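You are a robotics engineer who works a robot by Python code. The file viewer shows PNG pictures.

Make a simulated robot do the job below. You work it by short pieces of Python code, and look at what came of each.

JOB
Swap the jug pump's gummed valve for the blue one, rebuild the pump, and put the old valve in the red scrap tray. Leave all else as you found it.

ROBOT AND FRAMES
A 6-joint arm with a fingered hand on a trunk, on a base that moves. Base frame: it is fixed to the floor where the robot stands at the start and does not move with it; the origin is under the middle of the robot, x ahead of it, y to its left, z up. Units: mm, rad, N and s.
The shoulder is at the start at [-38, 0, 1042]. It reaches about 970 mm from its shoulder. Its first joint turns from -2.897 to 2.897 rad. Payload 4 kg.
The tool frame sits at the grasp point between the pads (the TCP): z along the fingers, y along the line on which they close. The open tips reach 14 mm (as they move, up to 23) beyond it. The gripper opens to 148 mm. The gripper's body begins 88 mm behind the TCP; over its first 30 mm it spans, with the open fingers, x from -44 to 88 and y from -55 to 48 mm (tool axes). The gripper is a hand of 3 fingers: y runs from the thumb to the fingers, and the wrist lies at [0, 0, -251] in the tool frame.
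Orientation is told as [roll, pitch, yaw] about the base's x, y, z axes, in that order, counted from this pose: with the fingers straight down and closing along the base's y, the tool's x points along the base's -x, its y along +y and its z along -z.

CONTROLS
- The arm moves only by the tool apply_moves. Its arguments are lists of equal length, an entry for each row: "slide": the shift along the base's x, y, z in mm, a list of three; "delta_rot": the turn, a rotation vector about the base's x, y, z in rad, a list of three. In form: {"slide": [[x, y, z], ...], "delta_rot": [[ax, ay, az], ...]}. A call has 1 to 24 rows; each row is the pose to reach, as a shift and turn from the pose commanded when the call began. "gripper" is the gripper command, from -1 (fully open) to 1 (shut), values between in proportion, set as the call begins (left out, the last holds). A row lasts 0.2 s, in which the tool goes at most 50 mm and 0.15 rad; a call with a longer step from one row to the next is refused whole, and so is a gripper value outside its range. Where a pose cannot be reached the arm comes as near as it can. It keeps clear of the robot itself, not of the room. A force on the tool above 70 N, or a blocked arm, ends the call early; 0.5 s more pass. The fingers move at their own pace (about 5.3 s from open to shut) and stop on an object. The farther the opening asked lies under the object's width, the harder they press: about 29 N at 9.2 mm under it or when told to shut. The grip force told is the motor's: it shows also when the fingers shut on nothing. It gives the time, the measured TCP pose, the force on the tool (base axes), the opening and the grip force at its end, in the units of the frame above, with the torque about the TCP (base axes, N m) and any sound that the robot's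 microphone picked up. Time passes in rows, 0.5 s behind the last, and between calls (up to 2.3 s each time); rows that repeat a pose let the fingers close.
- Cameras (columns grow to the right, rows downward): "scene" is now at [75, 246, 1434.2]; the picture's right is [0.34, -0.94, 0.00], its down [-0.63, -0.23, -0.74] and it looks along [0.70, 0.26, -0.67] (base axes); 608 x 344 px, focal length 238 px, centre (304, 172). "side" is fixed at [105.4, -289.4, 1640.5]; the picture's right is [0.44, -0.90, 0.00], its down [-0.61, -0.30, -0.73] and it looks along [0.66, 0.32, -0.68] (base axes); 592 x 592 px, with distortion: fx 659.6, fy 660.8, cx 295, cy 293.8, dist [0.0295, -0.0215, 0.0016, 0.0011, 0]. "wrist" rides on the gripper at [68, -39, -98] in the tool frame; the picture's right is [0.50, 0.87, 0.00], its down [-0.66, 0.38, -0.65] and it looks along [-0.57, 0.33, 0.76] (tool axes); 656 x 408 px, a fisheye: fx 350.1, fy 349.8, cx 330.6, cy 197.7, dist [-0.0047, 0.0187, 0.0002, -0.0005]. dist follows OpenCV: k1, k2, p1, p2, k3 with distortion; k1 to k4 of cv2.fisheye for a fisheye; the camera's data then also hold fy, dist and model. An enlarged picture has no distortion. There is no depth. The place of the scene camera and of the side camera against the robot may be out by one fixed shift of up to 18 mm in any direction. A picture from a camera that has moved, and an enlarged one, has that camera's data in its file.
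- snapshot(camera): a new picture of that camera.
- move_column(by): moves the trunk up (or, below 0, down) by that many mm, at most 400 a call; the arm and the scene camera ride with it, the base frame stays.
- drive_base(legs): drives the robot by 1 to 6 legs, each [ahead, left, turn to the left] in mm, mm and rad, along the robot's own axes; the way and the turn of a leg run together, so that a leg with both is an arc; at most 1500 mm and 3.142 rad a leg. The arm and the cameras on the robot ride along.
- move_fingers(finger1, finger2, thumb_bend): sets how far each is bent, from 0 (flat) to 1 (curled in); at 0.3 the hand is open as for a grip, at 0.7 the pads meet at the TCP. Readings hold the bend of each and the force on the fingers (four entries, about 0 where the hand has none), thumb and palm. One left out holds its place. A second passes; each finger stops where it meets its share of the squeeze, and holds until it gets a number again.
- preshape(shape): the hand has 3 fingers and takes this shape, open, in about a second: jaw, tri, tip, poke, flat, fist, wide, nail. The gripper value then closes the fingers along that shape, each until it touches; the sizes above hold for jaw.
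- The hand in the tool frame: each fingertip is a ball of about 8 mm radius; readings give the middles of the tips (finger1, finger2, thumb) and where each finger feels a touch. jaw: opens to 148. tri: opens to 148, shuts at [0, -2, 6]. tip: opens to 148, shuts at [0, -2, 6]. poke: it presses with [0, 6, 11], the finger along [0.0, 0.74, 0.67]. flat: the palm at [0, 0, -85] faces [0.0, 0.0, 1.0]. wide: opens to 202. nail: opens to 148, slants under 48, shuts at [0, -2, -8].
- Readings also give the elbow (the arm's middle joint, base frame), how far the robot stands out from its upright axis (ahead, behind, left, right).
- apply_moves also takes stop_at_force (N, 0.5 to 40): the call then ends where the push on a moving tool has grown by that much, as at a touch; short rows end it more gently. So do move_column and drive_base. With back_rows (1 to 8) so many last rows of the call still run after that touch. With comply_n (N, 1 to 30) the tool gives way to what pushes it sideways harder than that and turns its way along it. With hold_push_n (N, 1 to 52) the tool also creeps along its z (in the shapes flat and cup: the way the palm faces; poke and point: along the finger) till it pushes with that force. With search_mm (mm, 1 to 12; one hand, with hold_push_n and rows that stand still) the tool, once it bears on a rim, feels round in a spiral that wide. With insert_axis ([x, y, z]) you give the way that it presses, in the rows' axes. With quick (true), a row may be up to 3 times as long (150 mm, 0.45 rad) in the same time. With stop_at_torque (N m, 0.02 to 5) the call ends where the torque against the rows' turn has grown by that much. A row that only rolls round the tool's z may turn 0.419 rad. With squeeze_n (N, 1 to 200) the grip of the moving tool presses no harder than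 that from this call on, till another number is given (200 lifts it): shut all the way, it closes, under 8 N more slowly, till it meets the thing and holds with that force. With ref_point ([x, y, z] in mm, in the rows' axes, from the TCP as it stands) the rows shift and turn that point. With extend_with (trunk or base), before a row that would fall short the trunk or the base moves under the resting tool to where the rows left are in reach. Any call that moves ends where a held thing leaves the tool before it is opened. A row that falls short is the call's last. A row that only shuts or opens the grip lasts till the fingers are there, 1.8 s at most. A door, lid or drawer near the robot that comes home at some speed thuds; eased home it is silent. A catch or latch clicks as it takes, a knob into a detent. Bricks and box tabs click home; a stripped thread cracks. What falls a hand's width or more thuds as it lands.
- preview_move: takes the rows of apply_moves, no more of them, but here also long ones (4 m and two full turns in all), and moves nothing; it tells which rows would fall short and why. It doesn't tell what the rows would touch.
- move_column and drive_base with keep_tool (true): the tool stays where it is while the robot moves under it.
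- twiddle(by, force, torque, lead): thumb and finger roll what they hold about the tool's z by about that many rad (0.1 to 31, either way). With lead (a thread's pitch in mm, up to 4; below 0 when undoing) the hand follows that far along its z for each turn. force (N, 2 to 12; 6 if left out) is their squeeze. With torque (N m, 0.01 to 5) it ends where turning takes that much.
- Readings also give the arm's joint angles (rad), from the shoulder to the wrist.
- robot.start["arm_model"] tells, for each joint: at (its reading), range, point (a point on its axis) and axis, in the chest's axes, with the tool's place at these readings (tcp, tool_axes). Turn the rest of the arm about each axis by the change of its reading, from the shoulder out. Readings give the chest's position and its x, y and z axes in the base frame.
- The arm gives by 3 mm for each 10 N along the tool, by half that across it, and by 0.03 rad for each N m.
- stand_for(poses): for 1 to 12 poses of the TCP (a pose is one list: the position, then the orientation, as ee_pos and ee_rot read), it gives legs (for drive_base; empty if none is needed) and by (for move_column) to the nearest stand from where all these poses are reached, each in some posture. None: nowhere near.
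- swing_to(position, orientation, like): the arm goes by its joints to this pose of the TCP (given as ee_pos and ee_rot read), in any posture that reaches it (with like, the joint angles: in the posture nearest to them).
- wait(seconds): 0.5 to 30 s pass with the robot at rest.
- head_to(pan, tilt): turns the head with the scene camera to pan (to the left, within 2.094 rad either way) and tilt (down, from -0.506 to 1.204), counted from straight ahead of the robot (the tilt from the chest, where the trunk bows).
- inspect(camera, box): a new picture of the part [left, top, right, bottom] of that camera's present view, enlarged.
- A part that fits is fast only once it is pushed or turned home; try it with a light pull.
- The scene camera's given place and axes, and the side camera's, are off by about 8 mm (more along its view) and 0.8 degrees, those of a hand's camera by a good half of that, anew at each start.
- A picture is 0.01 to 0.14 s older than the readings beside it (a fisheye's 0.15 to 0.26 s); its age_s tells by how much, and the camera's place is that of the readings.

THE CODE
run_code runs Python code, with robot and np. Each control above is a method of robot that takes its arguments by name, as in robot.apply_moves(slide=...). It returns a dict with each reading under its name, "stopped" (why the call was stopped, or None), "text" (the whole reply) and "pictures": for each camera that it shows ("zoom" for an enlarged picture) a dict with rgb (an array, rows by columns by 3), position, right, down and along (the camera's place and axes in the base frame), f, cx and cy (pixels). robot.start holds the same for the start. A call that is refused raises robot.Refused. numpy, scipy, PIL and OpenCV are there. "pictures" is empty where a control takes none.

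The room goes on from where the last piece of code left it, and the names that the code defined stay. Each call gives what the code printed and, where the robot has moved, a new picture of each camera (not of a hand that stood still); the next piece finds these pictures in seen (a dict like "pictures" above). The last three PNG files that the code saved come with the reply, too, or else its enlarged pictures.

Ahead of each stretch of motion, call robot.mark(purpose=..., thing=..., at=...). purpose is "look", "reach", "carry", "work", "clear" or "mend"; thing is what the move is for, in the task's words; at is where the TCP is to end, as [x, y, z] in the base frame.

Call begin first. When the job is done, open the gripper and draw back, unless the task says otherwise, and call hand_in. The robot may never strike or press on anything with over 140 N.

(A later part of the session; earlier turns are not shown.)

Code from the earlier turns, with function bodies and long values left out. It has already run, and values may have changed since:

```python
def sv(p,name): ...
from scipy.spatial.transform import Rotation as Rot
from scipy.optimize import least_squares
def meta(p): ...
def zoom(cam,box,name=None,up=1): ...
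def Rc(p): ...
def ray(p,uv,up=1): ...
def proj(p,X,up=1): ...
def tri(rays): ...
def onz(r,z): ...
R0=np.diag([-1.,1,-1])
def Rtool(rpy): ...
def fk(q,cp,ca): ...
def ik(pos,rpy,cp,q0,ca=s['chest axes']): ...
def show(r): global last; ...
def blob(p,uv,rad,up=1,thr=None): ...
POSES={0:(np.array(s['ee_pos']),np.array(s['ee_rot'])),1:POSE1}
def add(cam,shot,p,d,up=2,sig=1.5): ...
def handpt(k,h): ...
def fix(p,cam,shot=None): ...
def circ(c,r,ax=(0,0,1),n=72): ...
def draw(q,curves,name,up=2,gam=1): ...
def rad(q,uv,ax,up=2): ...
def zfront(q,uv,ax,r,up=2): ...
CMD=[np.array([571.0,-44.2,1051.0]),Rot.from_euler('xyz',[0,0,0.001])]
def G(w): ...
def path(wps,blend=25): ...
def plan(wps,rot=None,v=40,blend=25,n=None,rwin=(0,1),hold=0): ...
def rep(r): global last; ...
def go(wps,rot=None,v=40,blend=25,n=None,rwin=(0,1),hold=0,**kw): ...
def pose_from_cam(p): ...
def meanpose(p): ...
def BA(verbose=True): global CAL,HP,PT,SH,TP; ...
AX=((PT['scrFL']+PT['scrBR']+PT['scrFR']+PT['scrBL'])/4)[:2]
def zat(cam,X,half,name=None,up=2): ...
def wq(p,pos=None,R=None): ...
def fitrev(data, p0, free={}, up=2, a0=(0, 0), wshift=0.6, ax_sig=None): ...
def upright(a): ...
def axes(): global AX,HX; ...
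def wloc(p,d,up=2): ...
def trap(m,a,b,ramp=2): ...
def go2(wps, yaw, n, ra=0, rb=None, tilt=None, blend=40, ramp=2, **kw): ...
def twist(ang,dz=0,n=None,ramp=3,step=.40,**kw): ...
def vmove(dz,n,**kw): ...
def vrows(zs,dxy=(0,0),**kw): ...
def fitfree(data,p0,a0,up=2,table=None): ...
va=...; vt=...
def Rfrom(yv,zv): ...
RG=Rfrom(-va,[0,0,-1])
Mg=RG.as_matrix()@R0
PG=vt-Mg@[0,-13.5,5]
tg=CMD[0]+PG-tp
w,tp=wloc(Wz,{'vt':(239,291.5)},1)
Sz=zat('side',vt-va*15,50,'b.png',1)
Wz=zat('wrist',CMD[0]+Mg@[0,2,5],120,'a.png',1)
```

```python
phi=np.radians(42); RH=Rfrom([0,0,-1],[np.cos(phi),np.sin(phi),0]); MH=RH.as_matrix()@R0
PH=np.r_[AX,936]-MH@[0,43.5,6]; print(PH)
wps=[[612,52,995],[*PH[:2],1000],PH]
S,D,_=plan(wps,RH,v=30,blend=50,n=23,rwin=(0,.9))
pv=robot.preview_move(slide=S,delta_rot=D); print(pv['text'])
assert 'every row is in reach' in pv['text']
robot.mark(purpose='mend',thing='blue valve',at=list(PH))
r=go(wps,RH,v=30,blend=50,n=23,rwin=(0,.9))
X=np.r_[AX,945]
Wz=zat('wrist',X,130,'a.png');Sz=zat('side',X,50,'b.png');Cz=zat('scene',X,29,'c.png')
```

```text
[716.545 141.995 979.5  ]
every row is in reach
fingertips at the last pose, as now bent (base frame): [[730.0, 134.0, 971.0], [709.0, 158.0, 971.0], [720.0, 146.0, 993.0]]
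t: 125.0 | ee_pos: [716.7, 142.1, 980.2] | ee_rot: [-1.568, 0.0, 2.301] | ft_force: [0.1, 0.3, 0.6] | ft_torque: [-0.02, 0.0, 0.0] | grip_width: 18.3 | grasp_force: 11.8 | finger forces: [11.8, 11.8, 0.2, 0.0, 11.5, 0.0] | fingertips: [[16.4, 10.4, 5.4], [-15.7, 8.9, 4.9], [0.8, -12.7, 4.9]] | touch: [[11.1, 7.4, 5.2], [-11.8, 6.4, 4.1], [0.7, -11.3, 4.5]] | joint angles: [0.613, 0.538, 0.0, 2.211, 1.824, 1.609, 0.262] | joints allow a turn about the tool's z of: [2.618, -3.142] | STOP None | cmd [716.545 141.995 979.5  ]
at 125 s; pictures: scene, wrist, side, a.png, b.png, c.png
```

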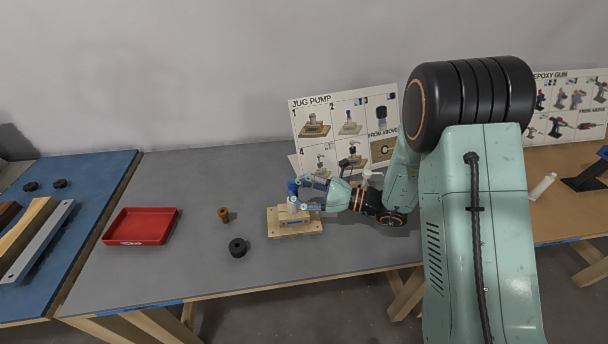

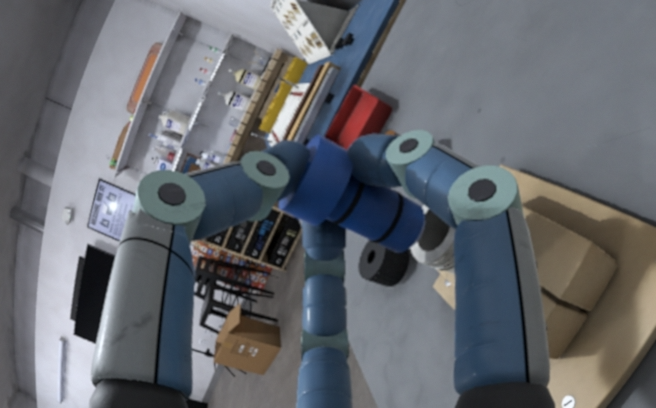

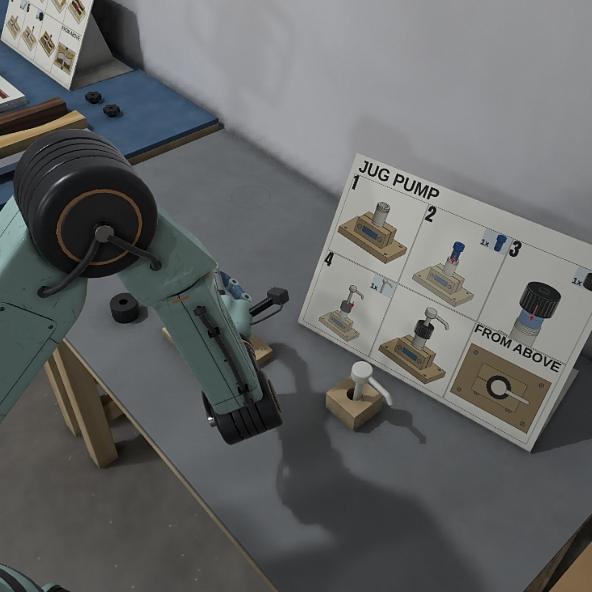

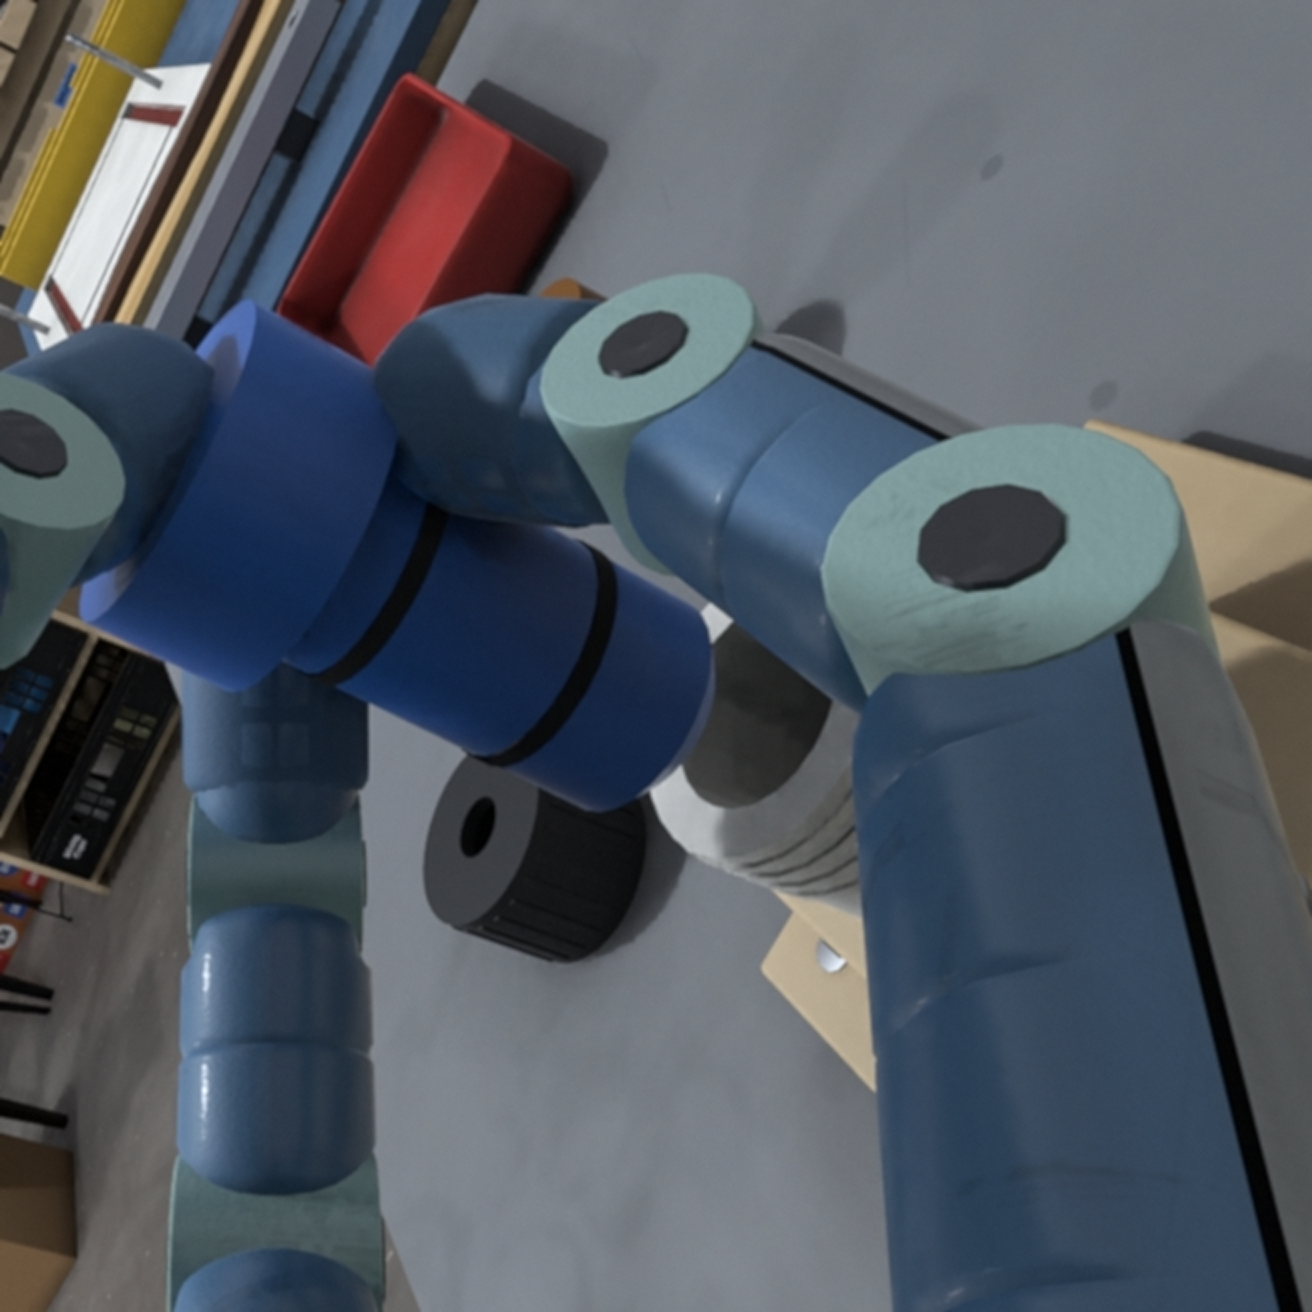

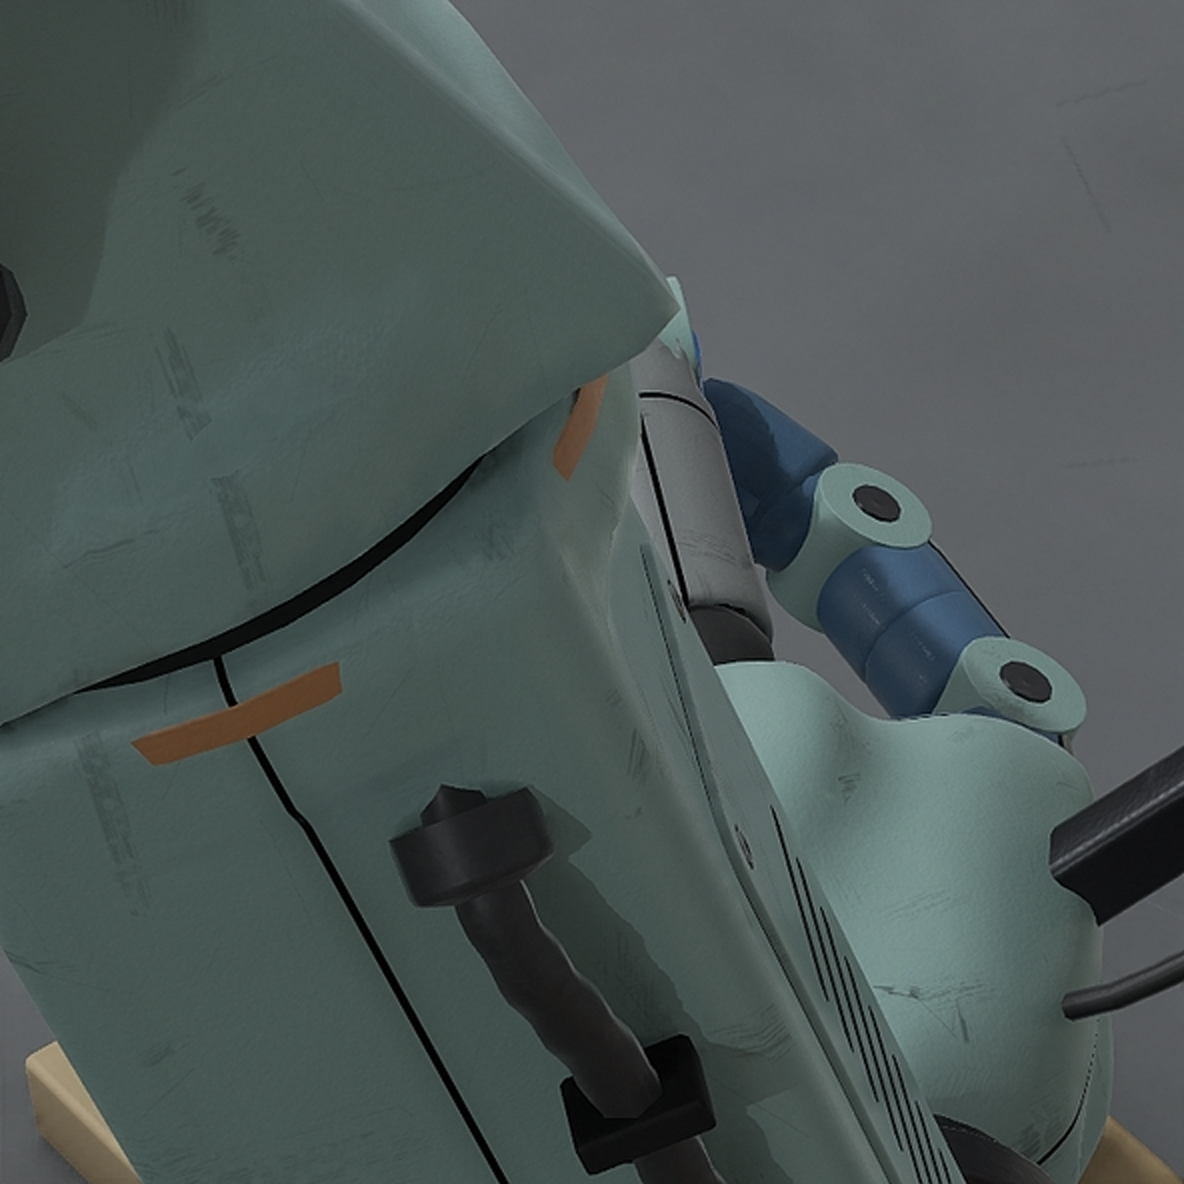

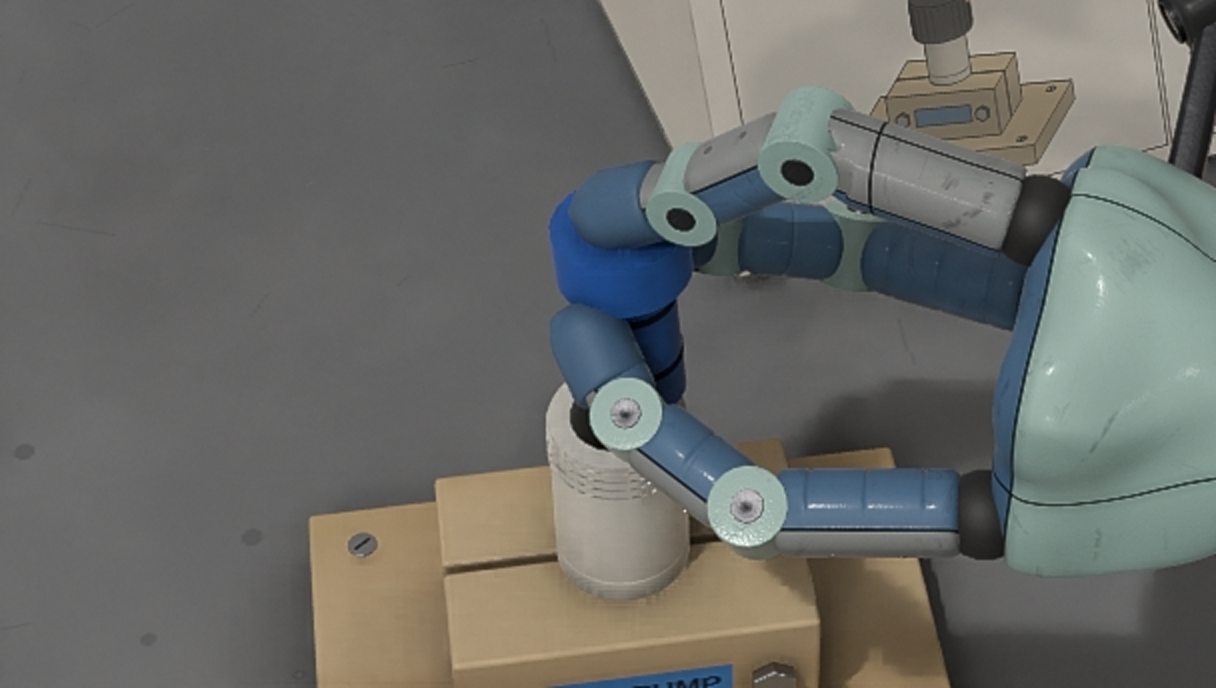

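```python
W6=Wz; W6b=zoom('wrist',[480,230,656,408],'a.png',2)
POSES[6]=meanpose(Wz); print(POSES[6],pose_from_cam(Wz))
w=wq(Wz); draw(w,[circ([*AX,922.5],11.35),circ([*AX,922.5],16.7),circ(PT['scrFL'],4)],'b.png',gam=.7)
print(proj(wq(W6b),[PT['scrFR'],PT['blkFR'],PT['blkBR'],PT['scrBR']],2))
```

```text
(array([716.358, 141.852, 980.049]), array([-1.567, -0.001,  2.302])) (array([715.829, 141.46 , 980.446]), array([-1.565, -0.002,  2.302]))
[[ 565.602  956.957]
 [ 241.039  643.911]
 [ 555.051  209.079]
 [1095.199  324.379]]
at 125 s; pictures: a.png, b.png
```

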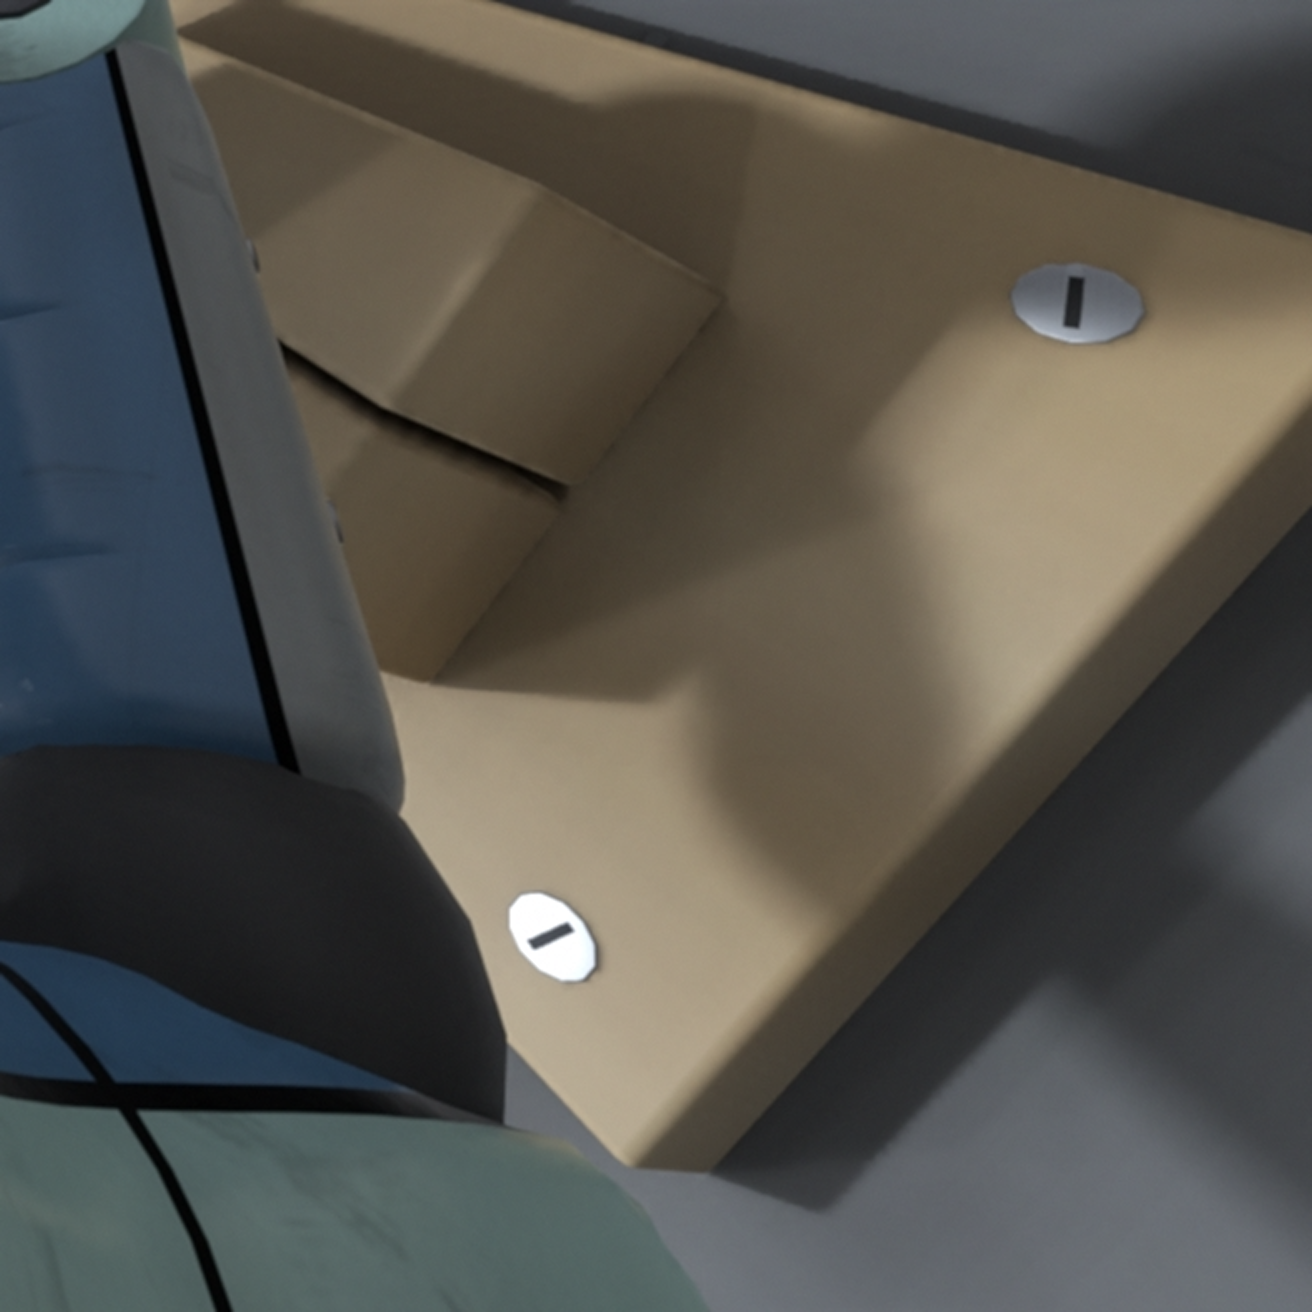

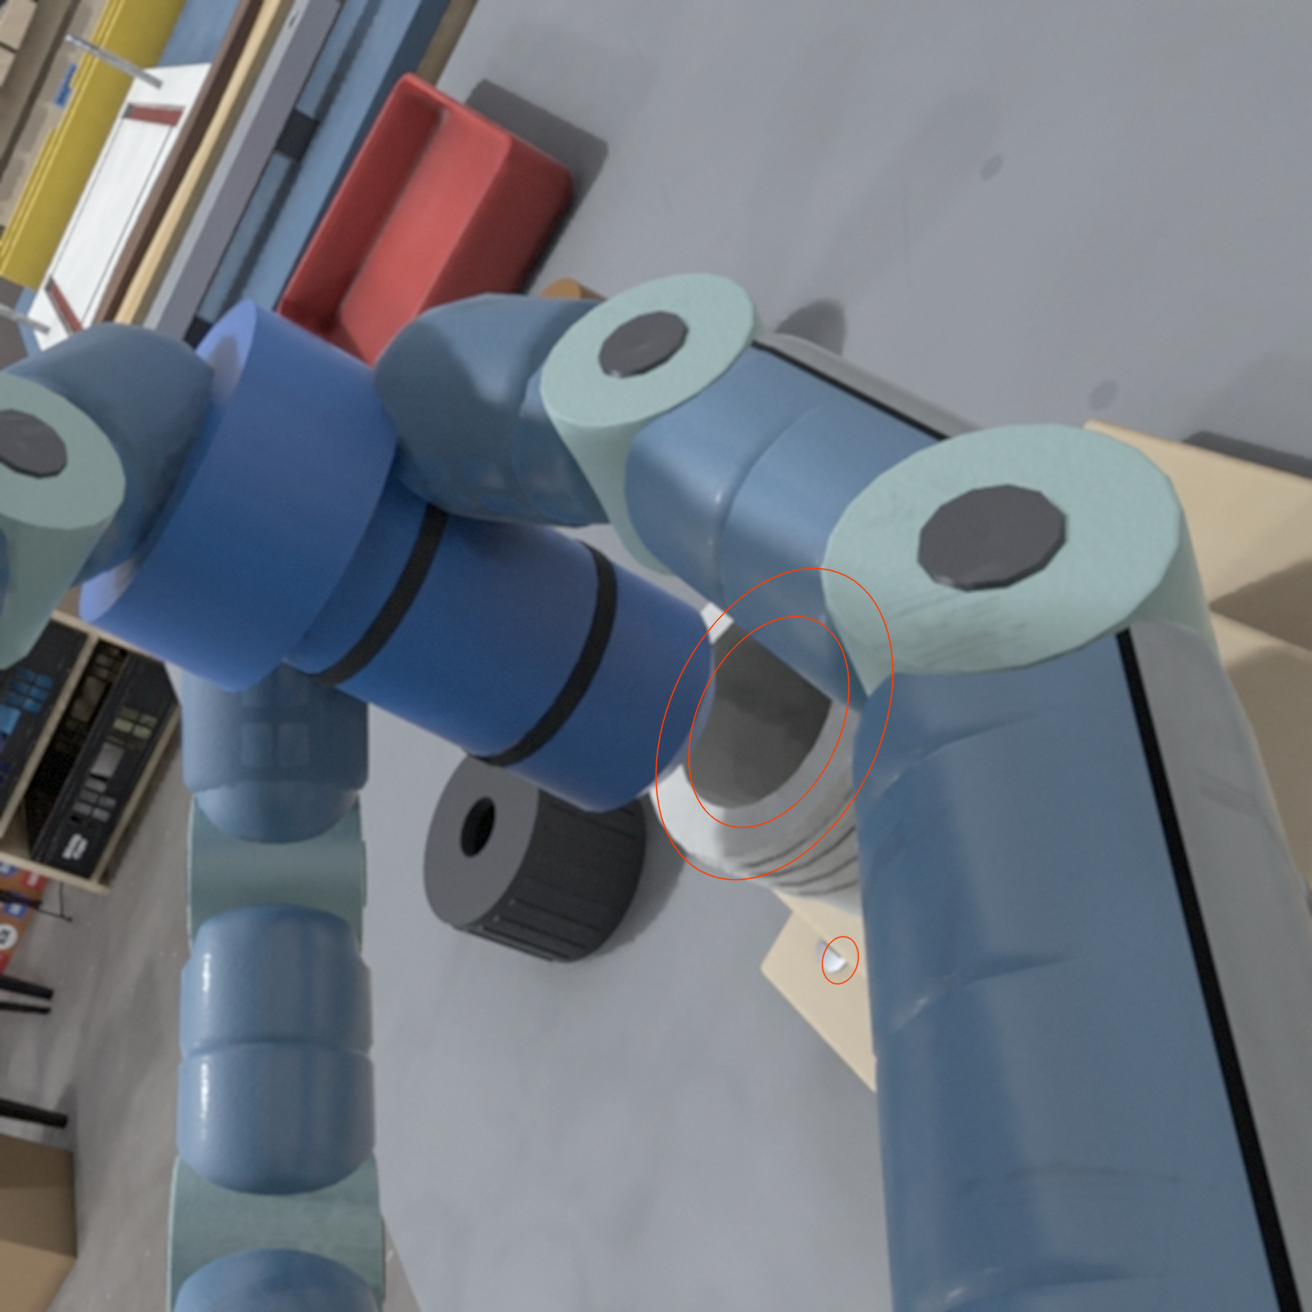

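```python
zold=PT['scrFL'][2]
add('wrist',6,W6b,{'scrFR':(551,936.5),'scrBR':(1075,302)},2,1.5)
add('wrist',6,W6,{'plFLtop':(762,968)},2,3)
add('wrist',6,W6,{'H_1_P_-':(992,537),'H_1_D_-':(643,344)},2,3)
add('side',6,Sz,{'H_1_P_-':(1025,682),'H_1_D_-':(876,503)},2,2.5)
add('scene',6,Cz,{'H_2_P_+':(746,507),'H_2_D_+':(625,414)},2,2)
add('scene',6,Cz,{'scrBL':(362,545)},2,1.2)
BA(False); axes(); DZ=PT['scrFL'][2]-zold; print('dz',DZ,PT['colhole'])
w=wq(W6,*TP[6]); c=fix(Cz,'scene',6)
top,a,v,ws=fitrev([(w,1,'side',0,11,[(345,691),(450,744),(520,777),(580,806),(630,573),(690,604)]),(w,1,'side',0,15.5,[(105,627),(215,685),(270,313),(360,362)]),
(w,1,'c',0,15.5,[(80,607),(246,301),(258,335)]),(w,1,'c',14,15.5,[(240,690),(285,660),(394,450)]),(w,1,'c',51,11,[(603,811),(713,650)]),
(c,0,'side',0,15.5,[(551,245),(692,255)]),(c,0,'side',0,11,[(678,310),(686,385)]),(c,0,'c',14,15.5,[(632,319),(670,303)]),(c,0,'c',0,15.5,[(562,202)])],[721,146,990],{},wshift=.15)
foot=top-a*54; print('foot',foot,'off',foot[:2]-AX,'tilt',np.degrees(np.arccos(a[2])))
cv=[circ(top-a*s_,r_,a) for s_,r_ in [(0,15.5),(14,15.5),(51,11)]]+[circ([*AX,922.5+DZ],11.35),circ([*AX,922.5+DZ],16.7)]
draw(w,cv,'a.png',gam=.7); draw(c,cv,'b.png',gam=.7)
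```

```text
cost 41.9411681870735 150 odo [-3.586 -2.128 -2.051] hand {1: array([ 66.897,   8.805, -47.923,  78.891,   8.272, -15.988]), 2: array([ 58.892,   8.535, -42.809,  49.706,   8.202,  -9.902]), 3: array([ 58.148,   9.458, -43.705,  48.594,   8.6  , -10.72 ]), 4: array([ 50.064,  11.53 , -43.066,  37.017,   9.486, -10.572]), 5: array([ 61.52 ,   8.689, -44.531,  54.226,   7.693, -10.637]), 6: array([ 49.465,   8.699, -40.56 ,  35.729,   7.86 ,  -9.321])}
wrist [ 1.743 -0.864 -3.9    4.357  5.581  6.86 ] [0.184 0.394 0.455 1.169 1.127 1.032]
scene [ -0.1   -10.364   3.743   5.066  -0.122  -2.815] [1.205 1.129 1.219 1.596 1.699 1.175]
side [ 8.993 -0.252 -3.754 -4.055  2.419 -3.967] [1.406 1.526 1.616 1.524 1.422 1.112]
tool 0 [ 318.663 -244.527 1050.617] [ 0.    -0.001 -0.   ] [ 0.163  0.773  0.317  0.366 -0.808  0.881]
tool 1 [ 569.974  -44.888 1050.793] [-0.001  0.001 -0.001] [-0.926 -0.788 -0.207 -1.006  1.17  -1.869]
tool 2 [ 704.789 -108.036  914.361] [-0.002 -0.005 -1.448] [-0.154 -0.755  0.03   0.145  0.548  0.517]
tool 3 [ 721.407  149.852 1011.804] [-0.003 -0.001 -1.45 ] [-0.119  0.131 -0.001  0.342  0.664 -0.491]
tool 4 [ 721.037  145.84  1048.565] [-0.002 -0.001 -1.449] [ 0.282  0.374  0.393  0.494 -0.646 -0.421]
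tool 5 [721.526 145.267 929.858] [ 0.003 -0.004  1.879] [ 0.254  0.436 -0.438  1.072  0.22   1.344]
tool 6 [716.187 142.142 979.945] [-1.567 -0.001  2.302] [-0.17   0.29  -0.104  0.582 -0.229 -0.076]
blue [ 703.193 -108.117  880.783] [0.46  0.429 0.697]
headtop [721.294 145.936 988.131] [0.502 0.458 0.704]
hFRb [ 664.1   -124.399  818.656] [0.465 0.453 0.775]
pump axis [721.027 145.882 835.081] holder [ 703.379 -108.094  852.347]
dz 1.8903646534884047 [720.925 145.873 942.273]
ref [718.654 144.161 990.369] axis [0.075 0.027 0.997] wshift [-0.056  0.095 -0.088] {} rms 1.81 sd [0.141 0.167 0.16  0.002 0.003]
foot [714.627 142.722 936.539] off [-6.401 -3.16 ] tilt 4.542614119295098
at 125 s; pictures: a.png, b.png
```

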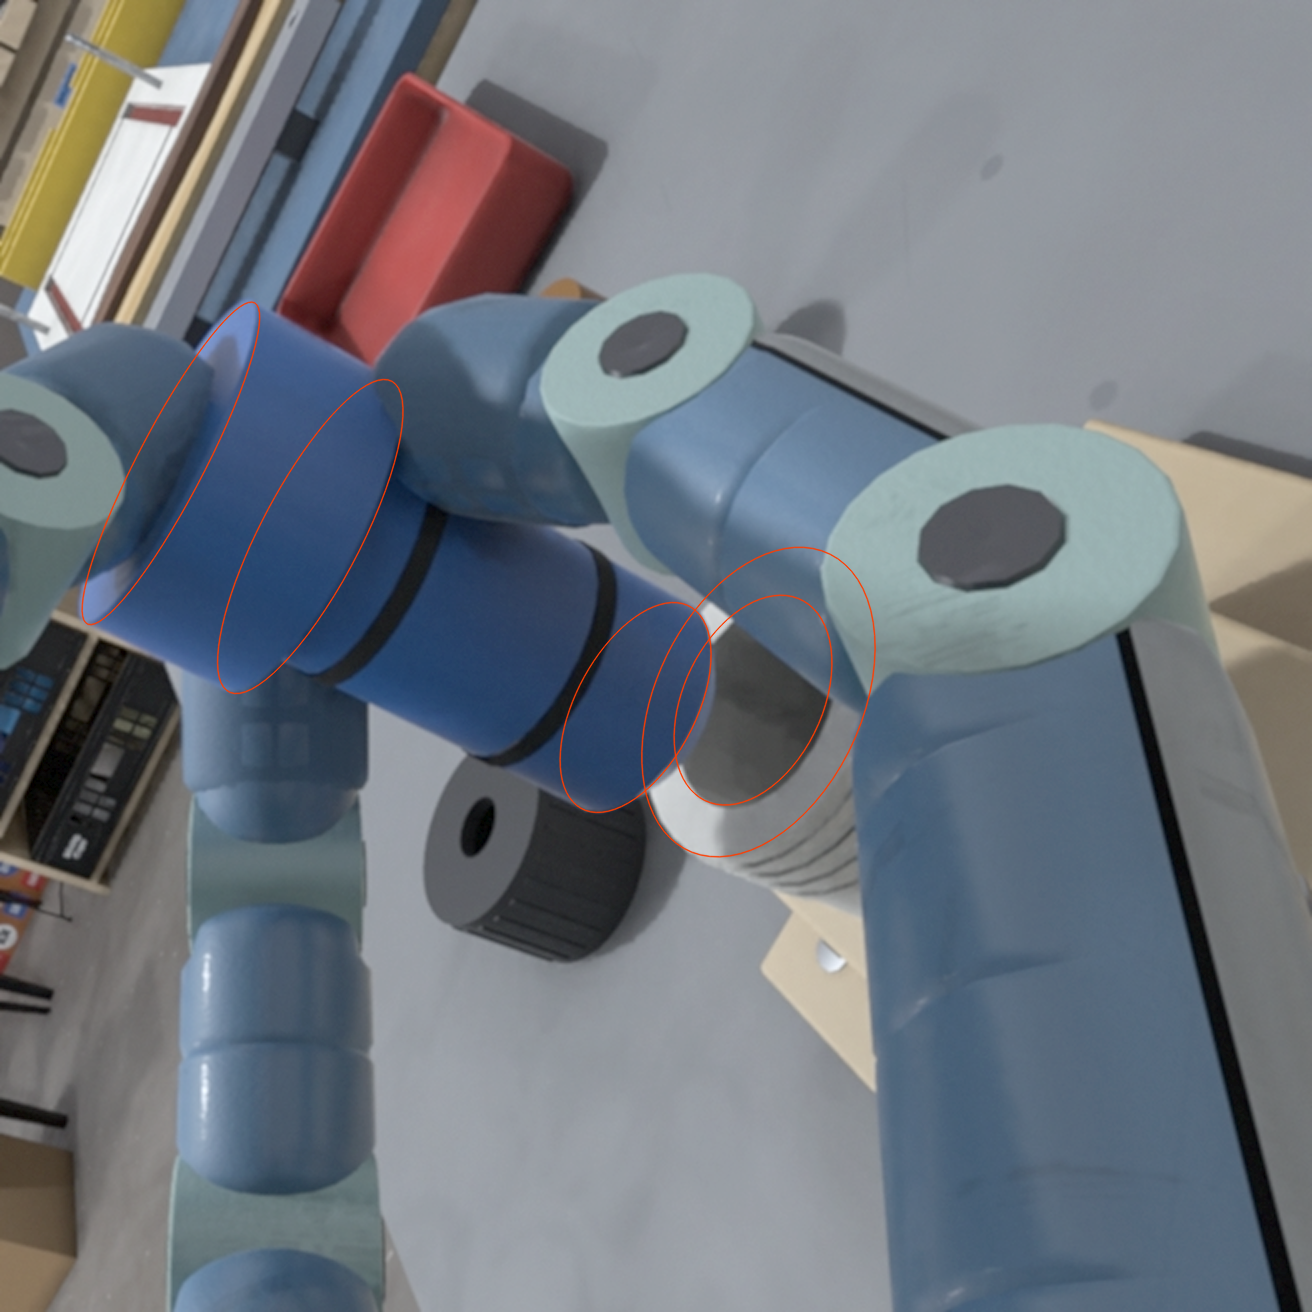

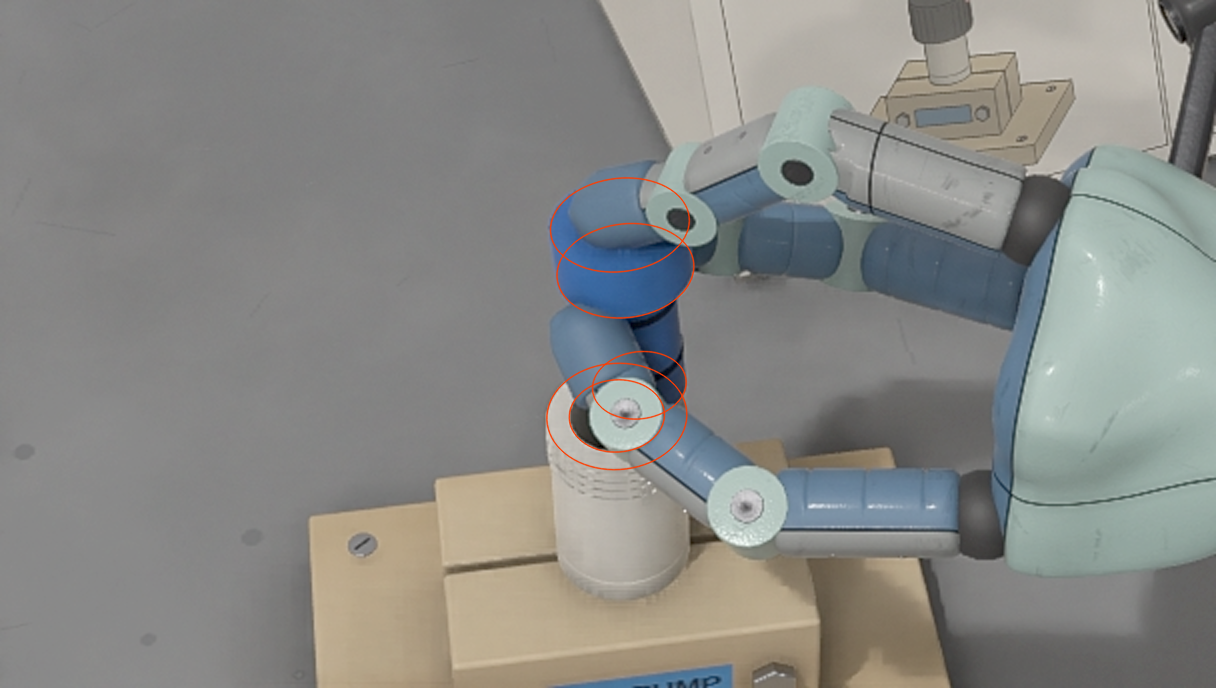

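```python
tp=TP[6][0]; U=upright(a); newtp=np.r_[AX,929]-U.apply(foot-tp); tg=CMD[0]+newtp-tp; Rg=U*CMD[1]; print(tg)
robot.mark(purpose='carry',thing='blue valve',at=list(tg-[0,0,24]))
r=go([tg],rot=Rg,n=4)
robot.mark(purpose='work',thing='blue valve',at=list(tg-[0,0,24]))
r=vmove(-24,9,stop_at_force=6)
X=np.r_[AX,935]
Wz=zat('wrist',X,130,'a.png');Cz=zat('scene',X,29,'c.png')
```

```text
[719.708 143.998 971.926]
t: 126.2 | ee_pos: [719.9, 143.0, 972.4] | ee_rot: [-1.643, 0.033, 2.3] | ft_force: [1.1, 0.2, 0.3] | ft_torque: [0.01, -0.01, 0.03] | grip_width: 18.5 | grasp_force: 11.8 | finger forces: [12.2, 12.1, 0.1, 0.1, 10.5, 0.1] | fingertips: [[16.4, 10.4, 5.4], [-15.8, 9.4, 4.4], [0.8, -12.7, 4.9]] | touch: [[11.6, 7.5, 4.8], [-13.2, 8.1, 3.6], [0.3, -10.6, 3.3]] | joint angles: [0.595, 0.613, 0.0, 2.187, 1.854, 1.693, 0.178] | joints allow a turn about the tool's z of: [2.793, -3.142] | STOP None | cmd [719.708 143.998 971.926]
t: 128.3 | ee_pos: [718.8, 143.8, 956.6] | ee_rot: [-1.645, 0.031, 2.3] | ft_force: [0.5, -0.6, -0.2] | ft_torque: [0.02, -0.02, 0.01] | grip_width: 18.5 | grasp_force: 12.0 | finger forces: [13.5, 12.9, 0.1, 0.0, 11.3, 0.0] | fingertips: [[15.0, 9.5, 5.8], [-15.1, 8.3, 5.4], [0.8, -12.7, 4.9]] | touch: [[11.8, 8.0, 3.0], [-12.0, 7.9, 3.6], [0.3, -11.9, 4.5]] | joint angles: [0.592, 0.654, 0.0, 2.175, 1.854, 1.7, 0.15] | joints allow a turn about the tool's z of: [2.793, -3.142] | stopped in row 8: the force on the tool changed by as much as was asked; the commanded pose now lies on the row's line, as far along as the tool got | STOP stopped in row 8: the force on the tool changed by as much as was asked; the commanded pose now lies on the row's line, as far along as the tool got | cmd [719.708 143.998 956.6  ]
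at 128 s; pictures: scene, wrist, side, a.png, c.png
```

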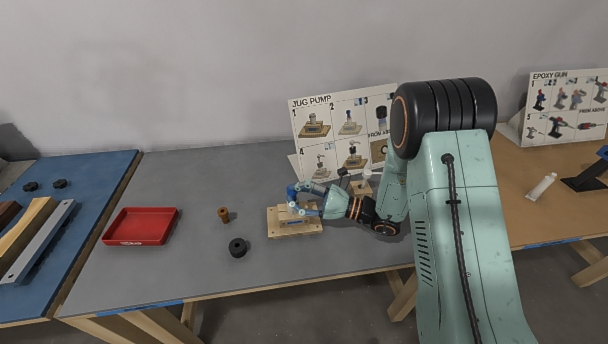

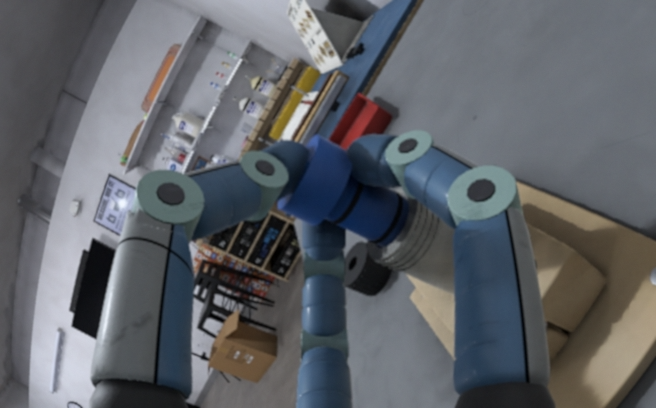

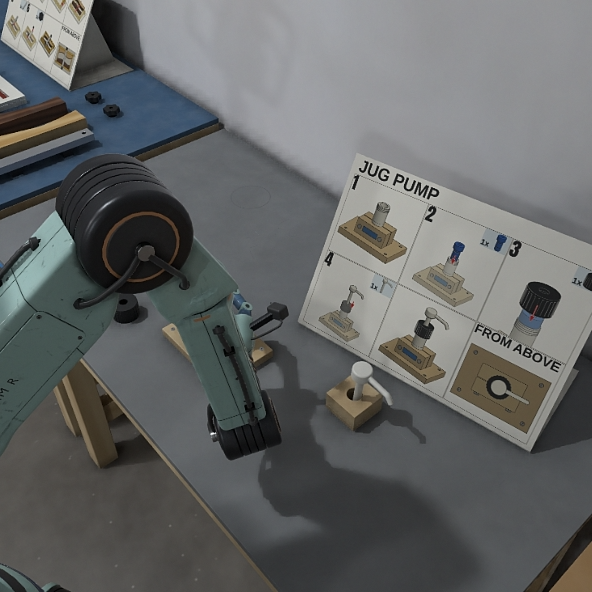

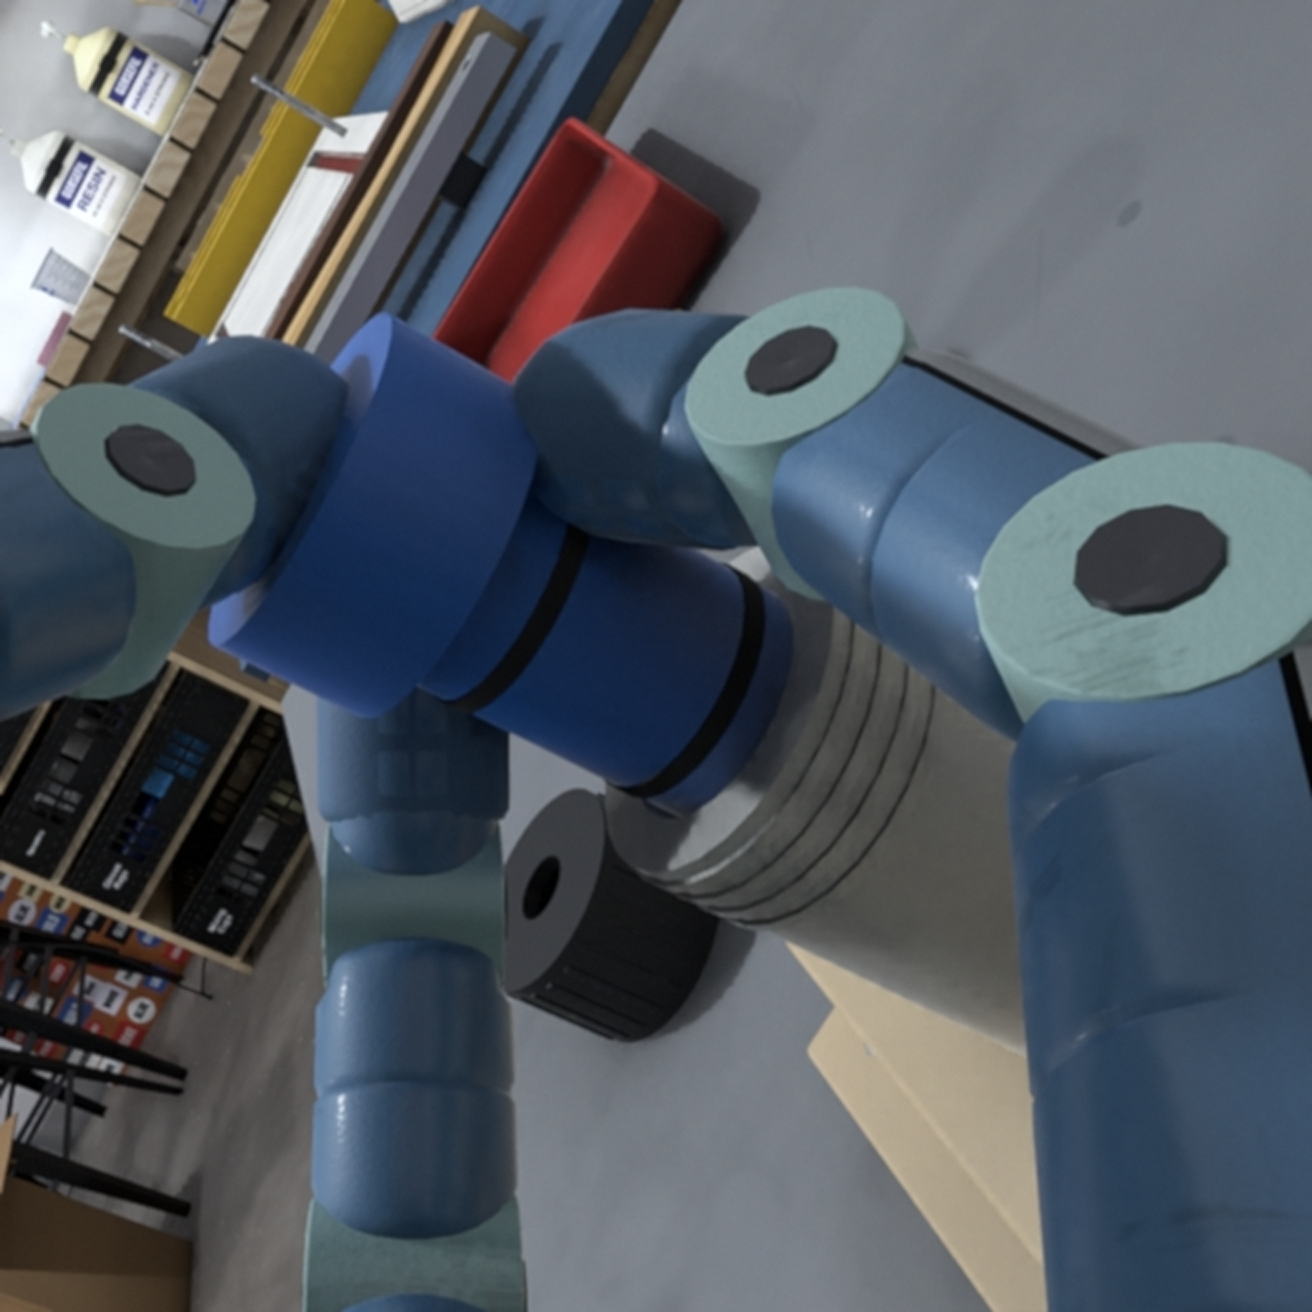

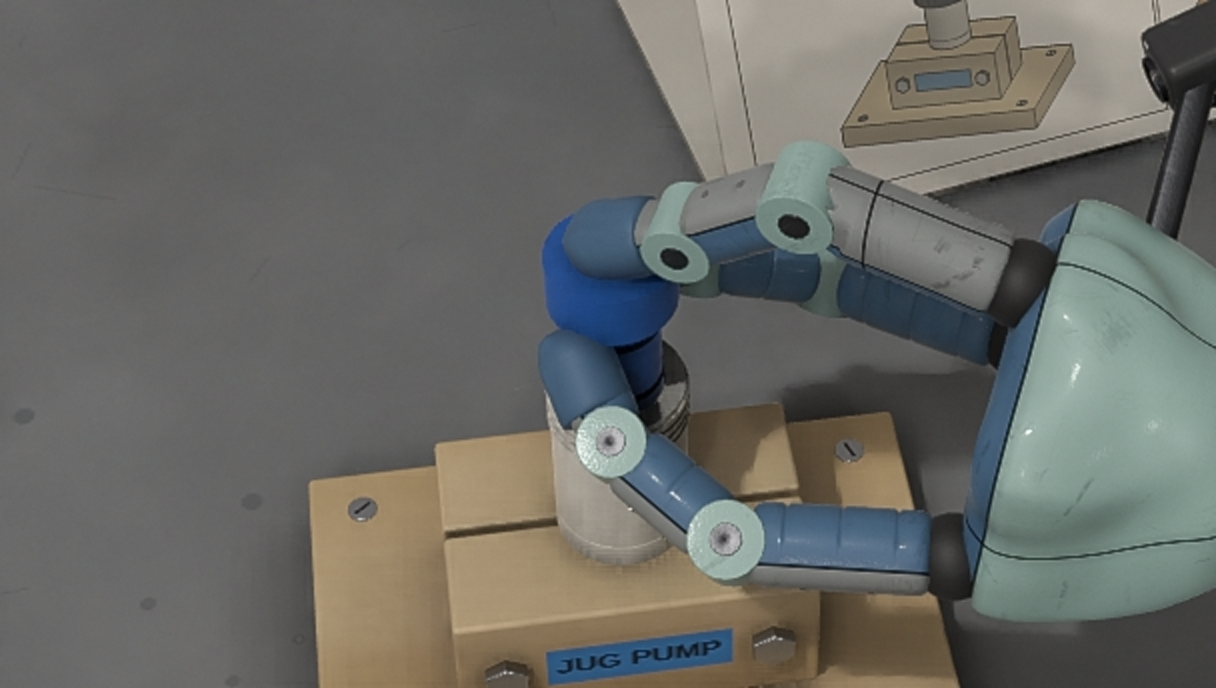

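```python
def wloc2(p,d,circles,up=2):
    pos,e=meanpose(p); Rt=Rtool(e)
    def f(x):
        q=wq(p,pos+x[:3],Rot.from_rotvec(x[3:]/1000).as_matrix()@Rt); res=[x/[.8,.8,.8,1.5,1.5,1.5]]
        res+=[(proj(q,PT[k],up)[0]-uv)/2 for k,uv in d.items()]
        for cc,r_,P in circles: res.append([(np.linalg.norm(onz(ray(q,uv,up),cc[2])-cc)-r_)/.15 for uv in P])
        return np.concatenate(res)
    r=least_squares(f,np.zeros(6)); x=r.x; print('tool',pos+x[:3],'d',x,'rms',np.sqrt(np.mean(r.fun**2)).round(2))
    return wq(p,pos+x[:3],Rot.from_rotvec(x[3:]/1000).as_matrix()@Rt),pos+x[:3]
w,tp=wloc2(Wz,{'plFLtop':(807,1051)},[(np.r_[AX,924.2],11.35,[(680,815),(735,776),(793,635)])])
c=fix(Cz,'scene',6)
top,a,v,ws=fitrev([(w,1,'side',0,11,[(485,720),(590,773),(610,543),(715,560)][:2]+[(718,561),(778,598)]),(w,1,'side',0,15.5,[(235,654),(350,711),(410,325),(500,376)]),
(w,1,'c',0,15.5,[(209,633),(382,313),(390,345)]),(w,1,'c',14,15.5,[(372,717),(420,685),(534,465)]),
(c,0,'side',0,15.5,[(543,265),(678,298)]),(c,0,'side',0,11,[(662,345),(662,380)]),(c,0,'c',14,15.5,[(615,347),(655,333)]),(c,0,'c',0,15.5,[(558,223)])],[721,146,968],{},wshift=.15)
foot=top-a*54; print('foot',foot,'off',foot[:2]-AX,'top off',top[:2]-AX,'tilt',np.degrees(np.arccos(a[2])))
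```

```text
tool [719.691 143.773 956.626] d [ 0.545  0.124 -0.185 -0.08  -0.66  -0.536] rms 0.4
ref [721.301 145.695 967.725] axis [0.    0.005 1.   ] wshift [ 0.008  0.1   -0.032] {} rms 1.32 sd [0.141 0.167 0.149 0.003 0.005]
foot [721.277 145.439 913.725] off [ 0.25  -0.443] top off [ 0.274 -0.187] tilt 0.2728025800256846
at 128 s; pictures: none, as the robot has not moved
```

```python
robot.mark(purpose='work',thing='blue valve',at=list(CMD[0]-[0,0,12]))
r=vmove(-12,6,stop_at_force=18,squeeze_n=20,gripper=1)
Wz=zat('wrist',X,130,'a.png',1);Cz=zat('scene',X,29,'c.png',1)
```

```text
t: 129.8 | ee_pos: [720.2, 144.3, 946.2] | ee_rot: [-1.645, 0.031, 2.3] | ft_force: [-0.5, 0.4, -0.8] | ft_torque: [0.01, 0.03, 0.0] | grip_width: 19.0 | grasp_force: 20.1 | finger forces: [21.2, 19.9, 0.0, 0.0, 18.2, 0.1] | fingertips: [[15.0, 9.5, 5.8], [-15.1, 8.3, 5.4], [-0.3, -12.3, 5.2]] | touch: [[11.2, 8.1, 5.2], [-12.1, 7.9, 4.6], [0.5, -9.8, 2.8]] | joint angles: [0.588, 0.688, 0.0, 2.166, 1.855, 1.705, 0.129] | joints allow a turn about the tool's z of: [2.793, -3.142] | STOP None | cmd [719.708 143.998 944.6  ]
at 130 s; pictures: scene, wrist, side, a.png, c.png
```

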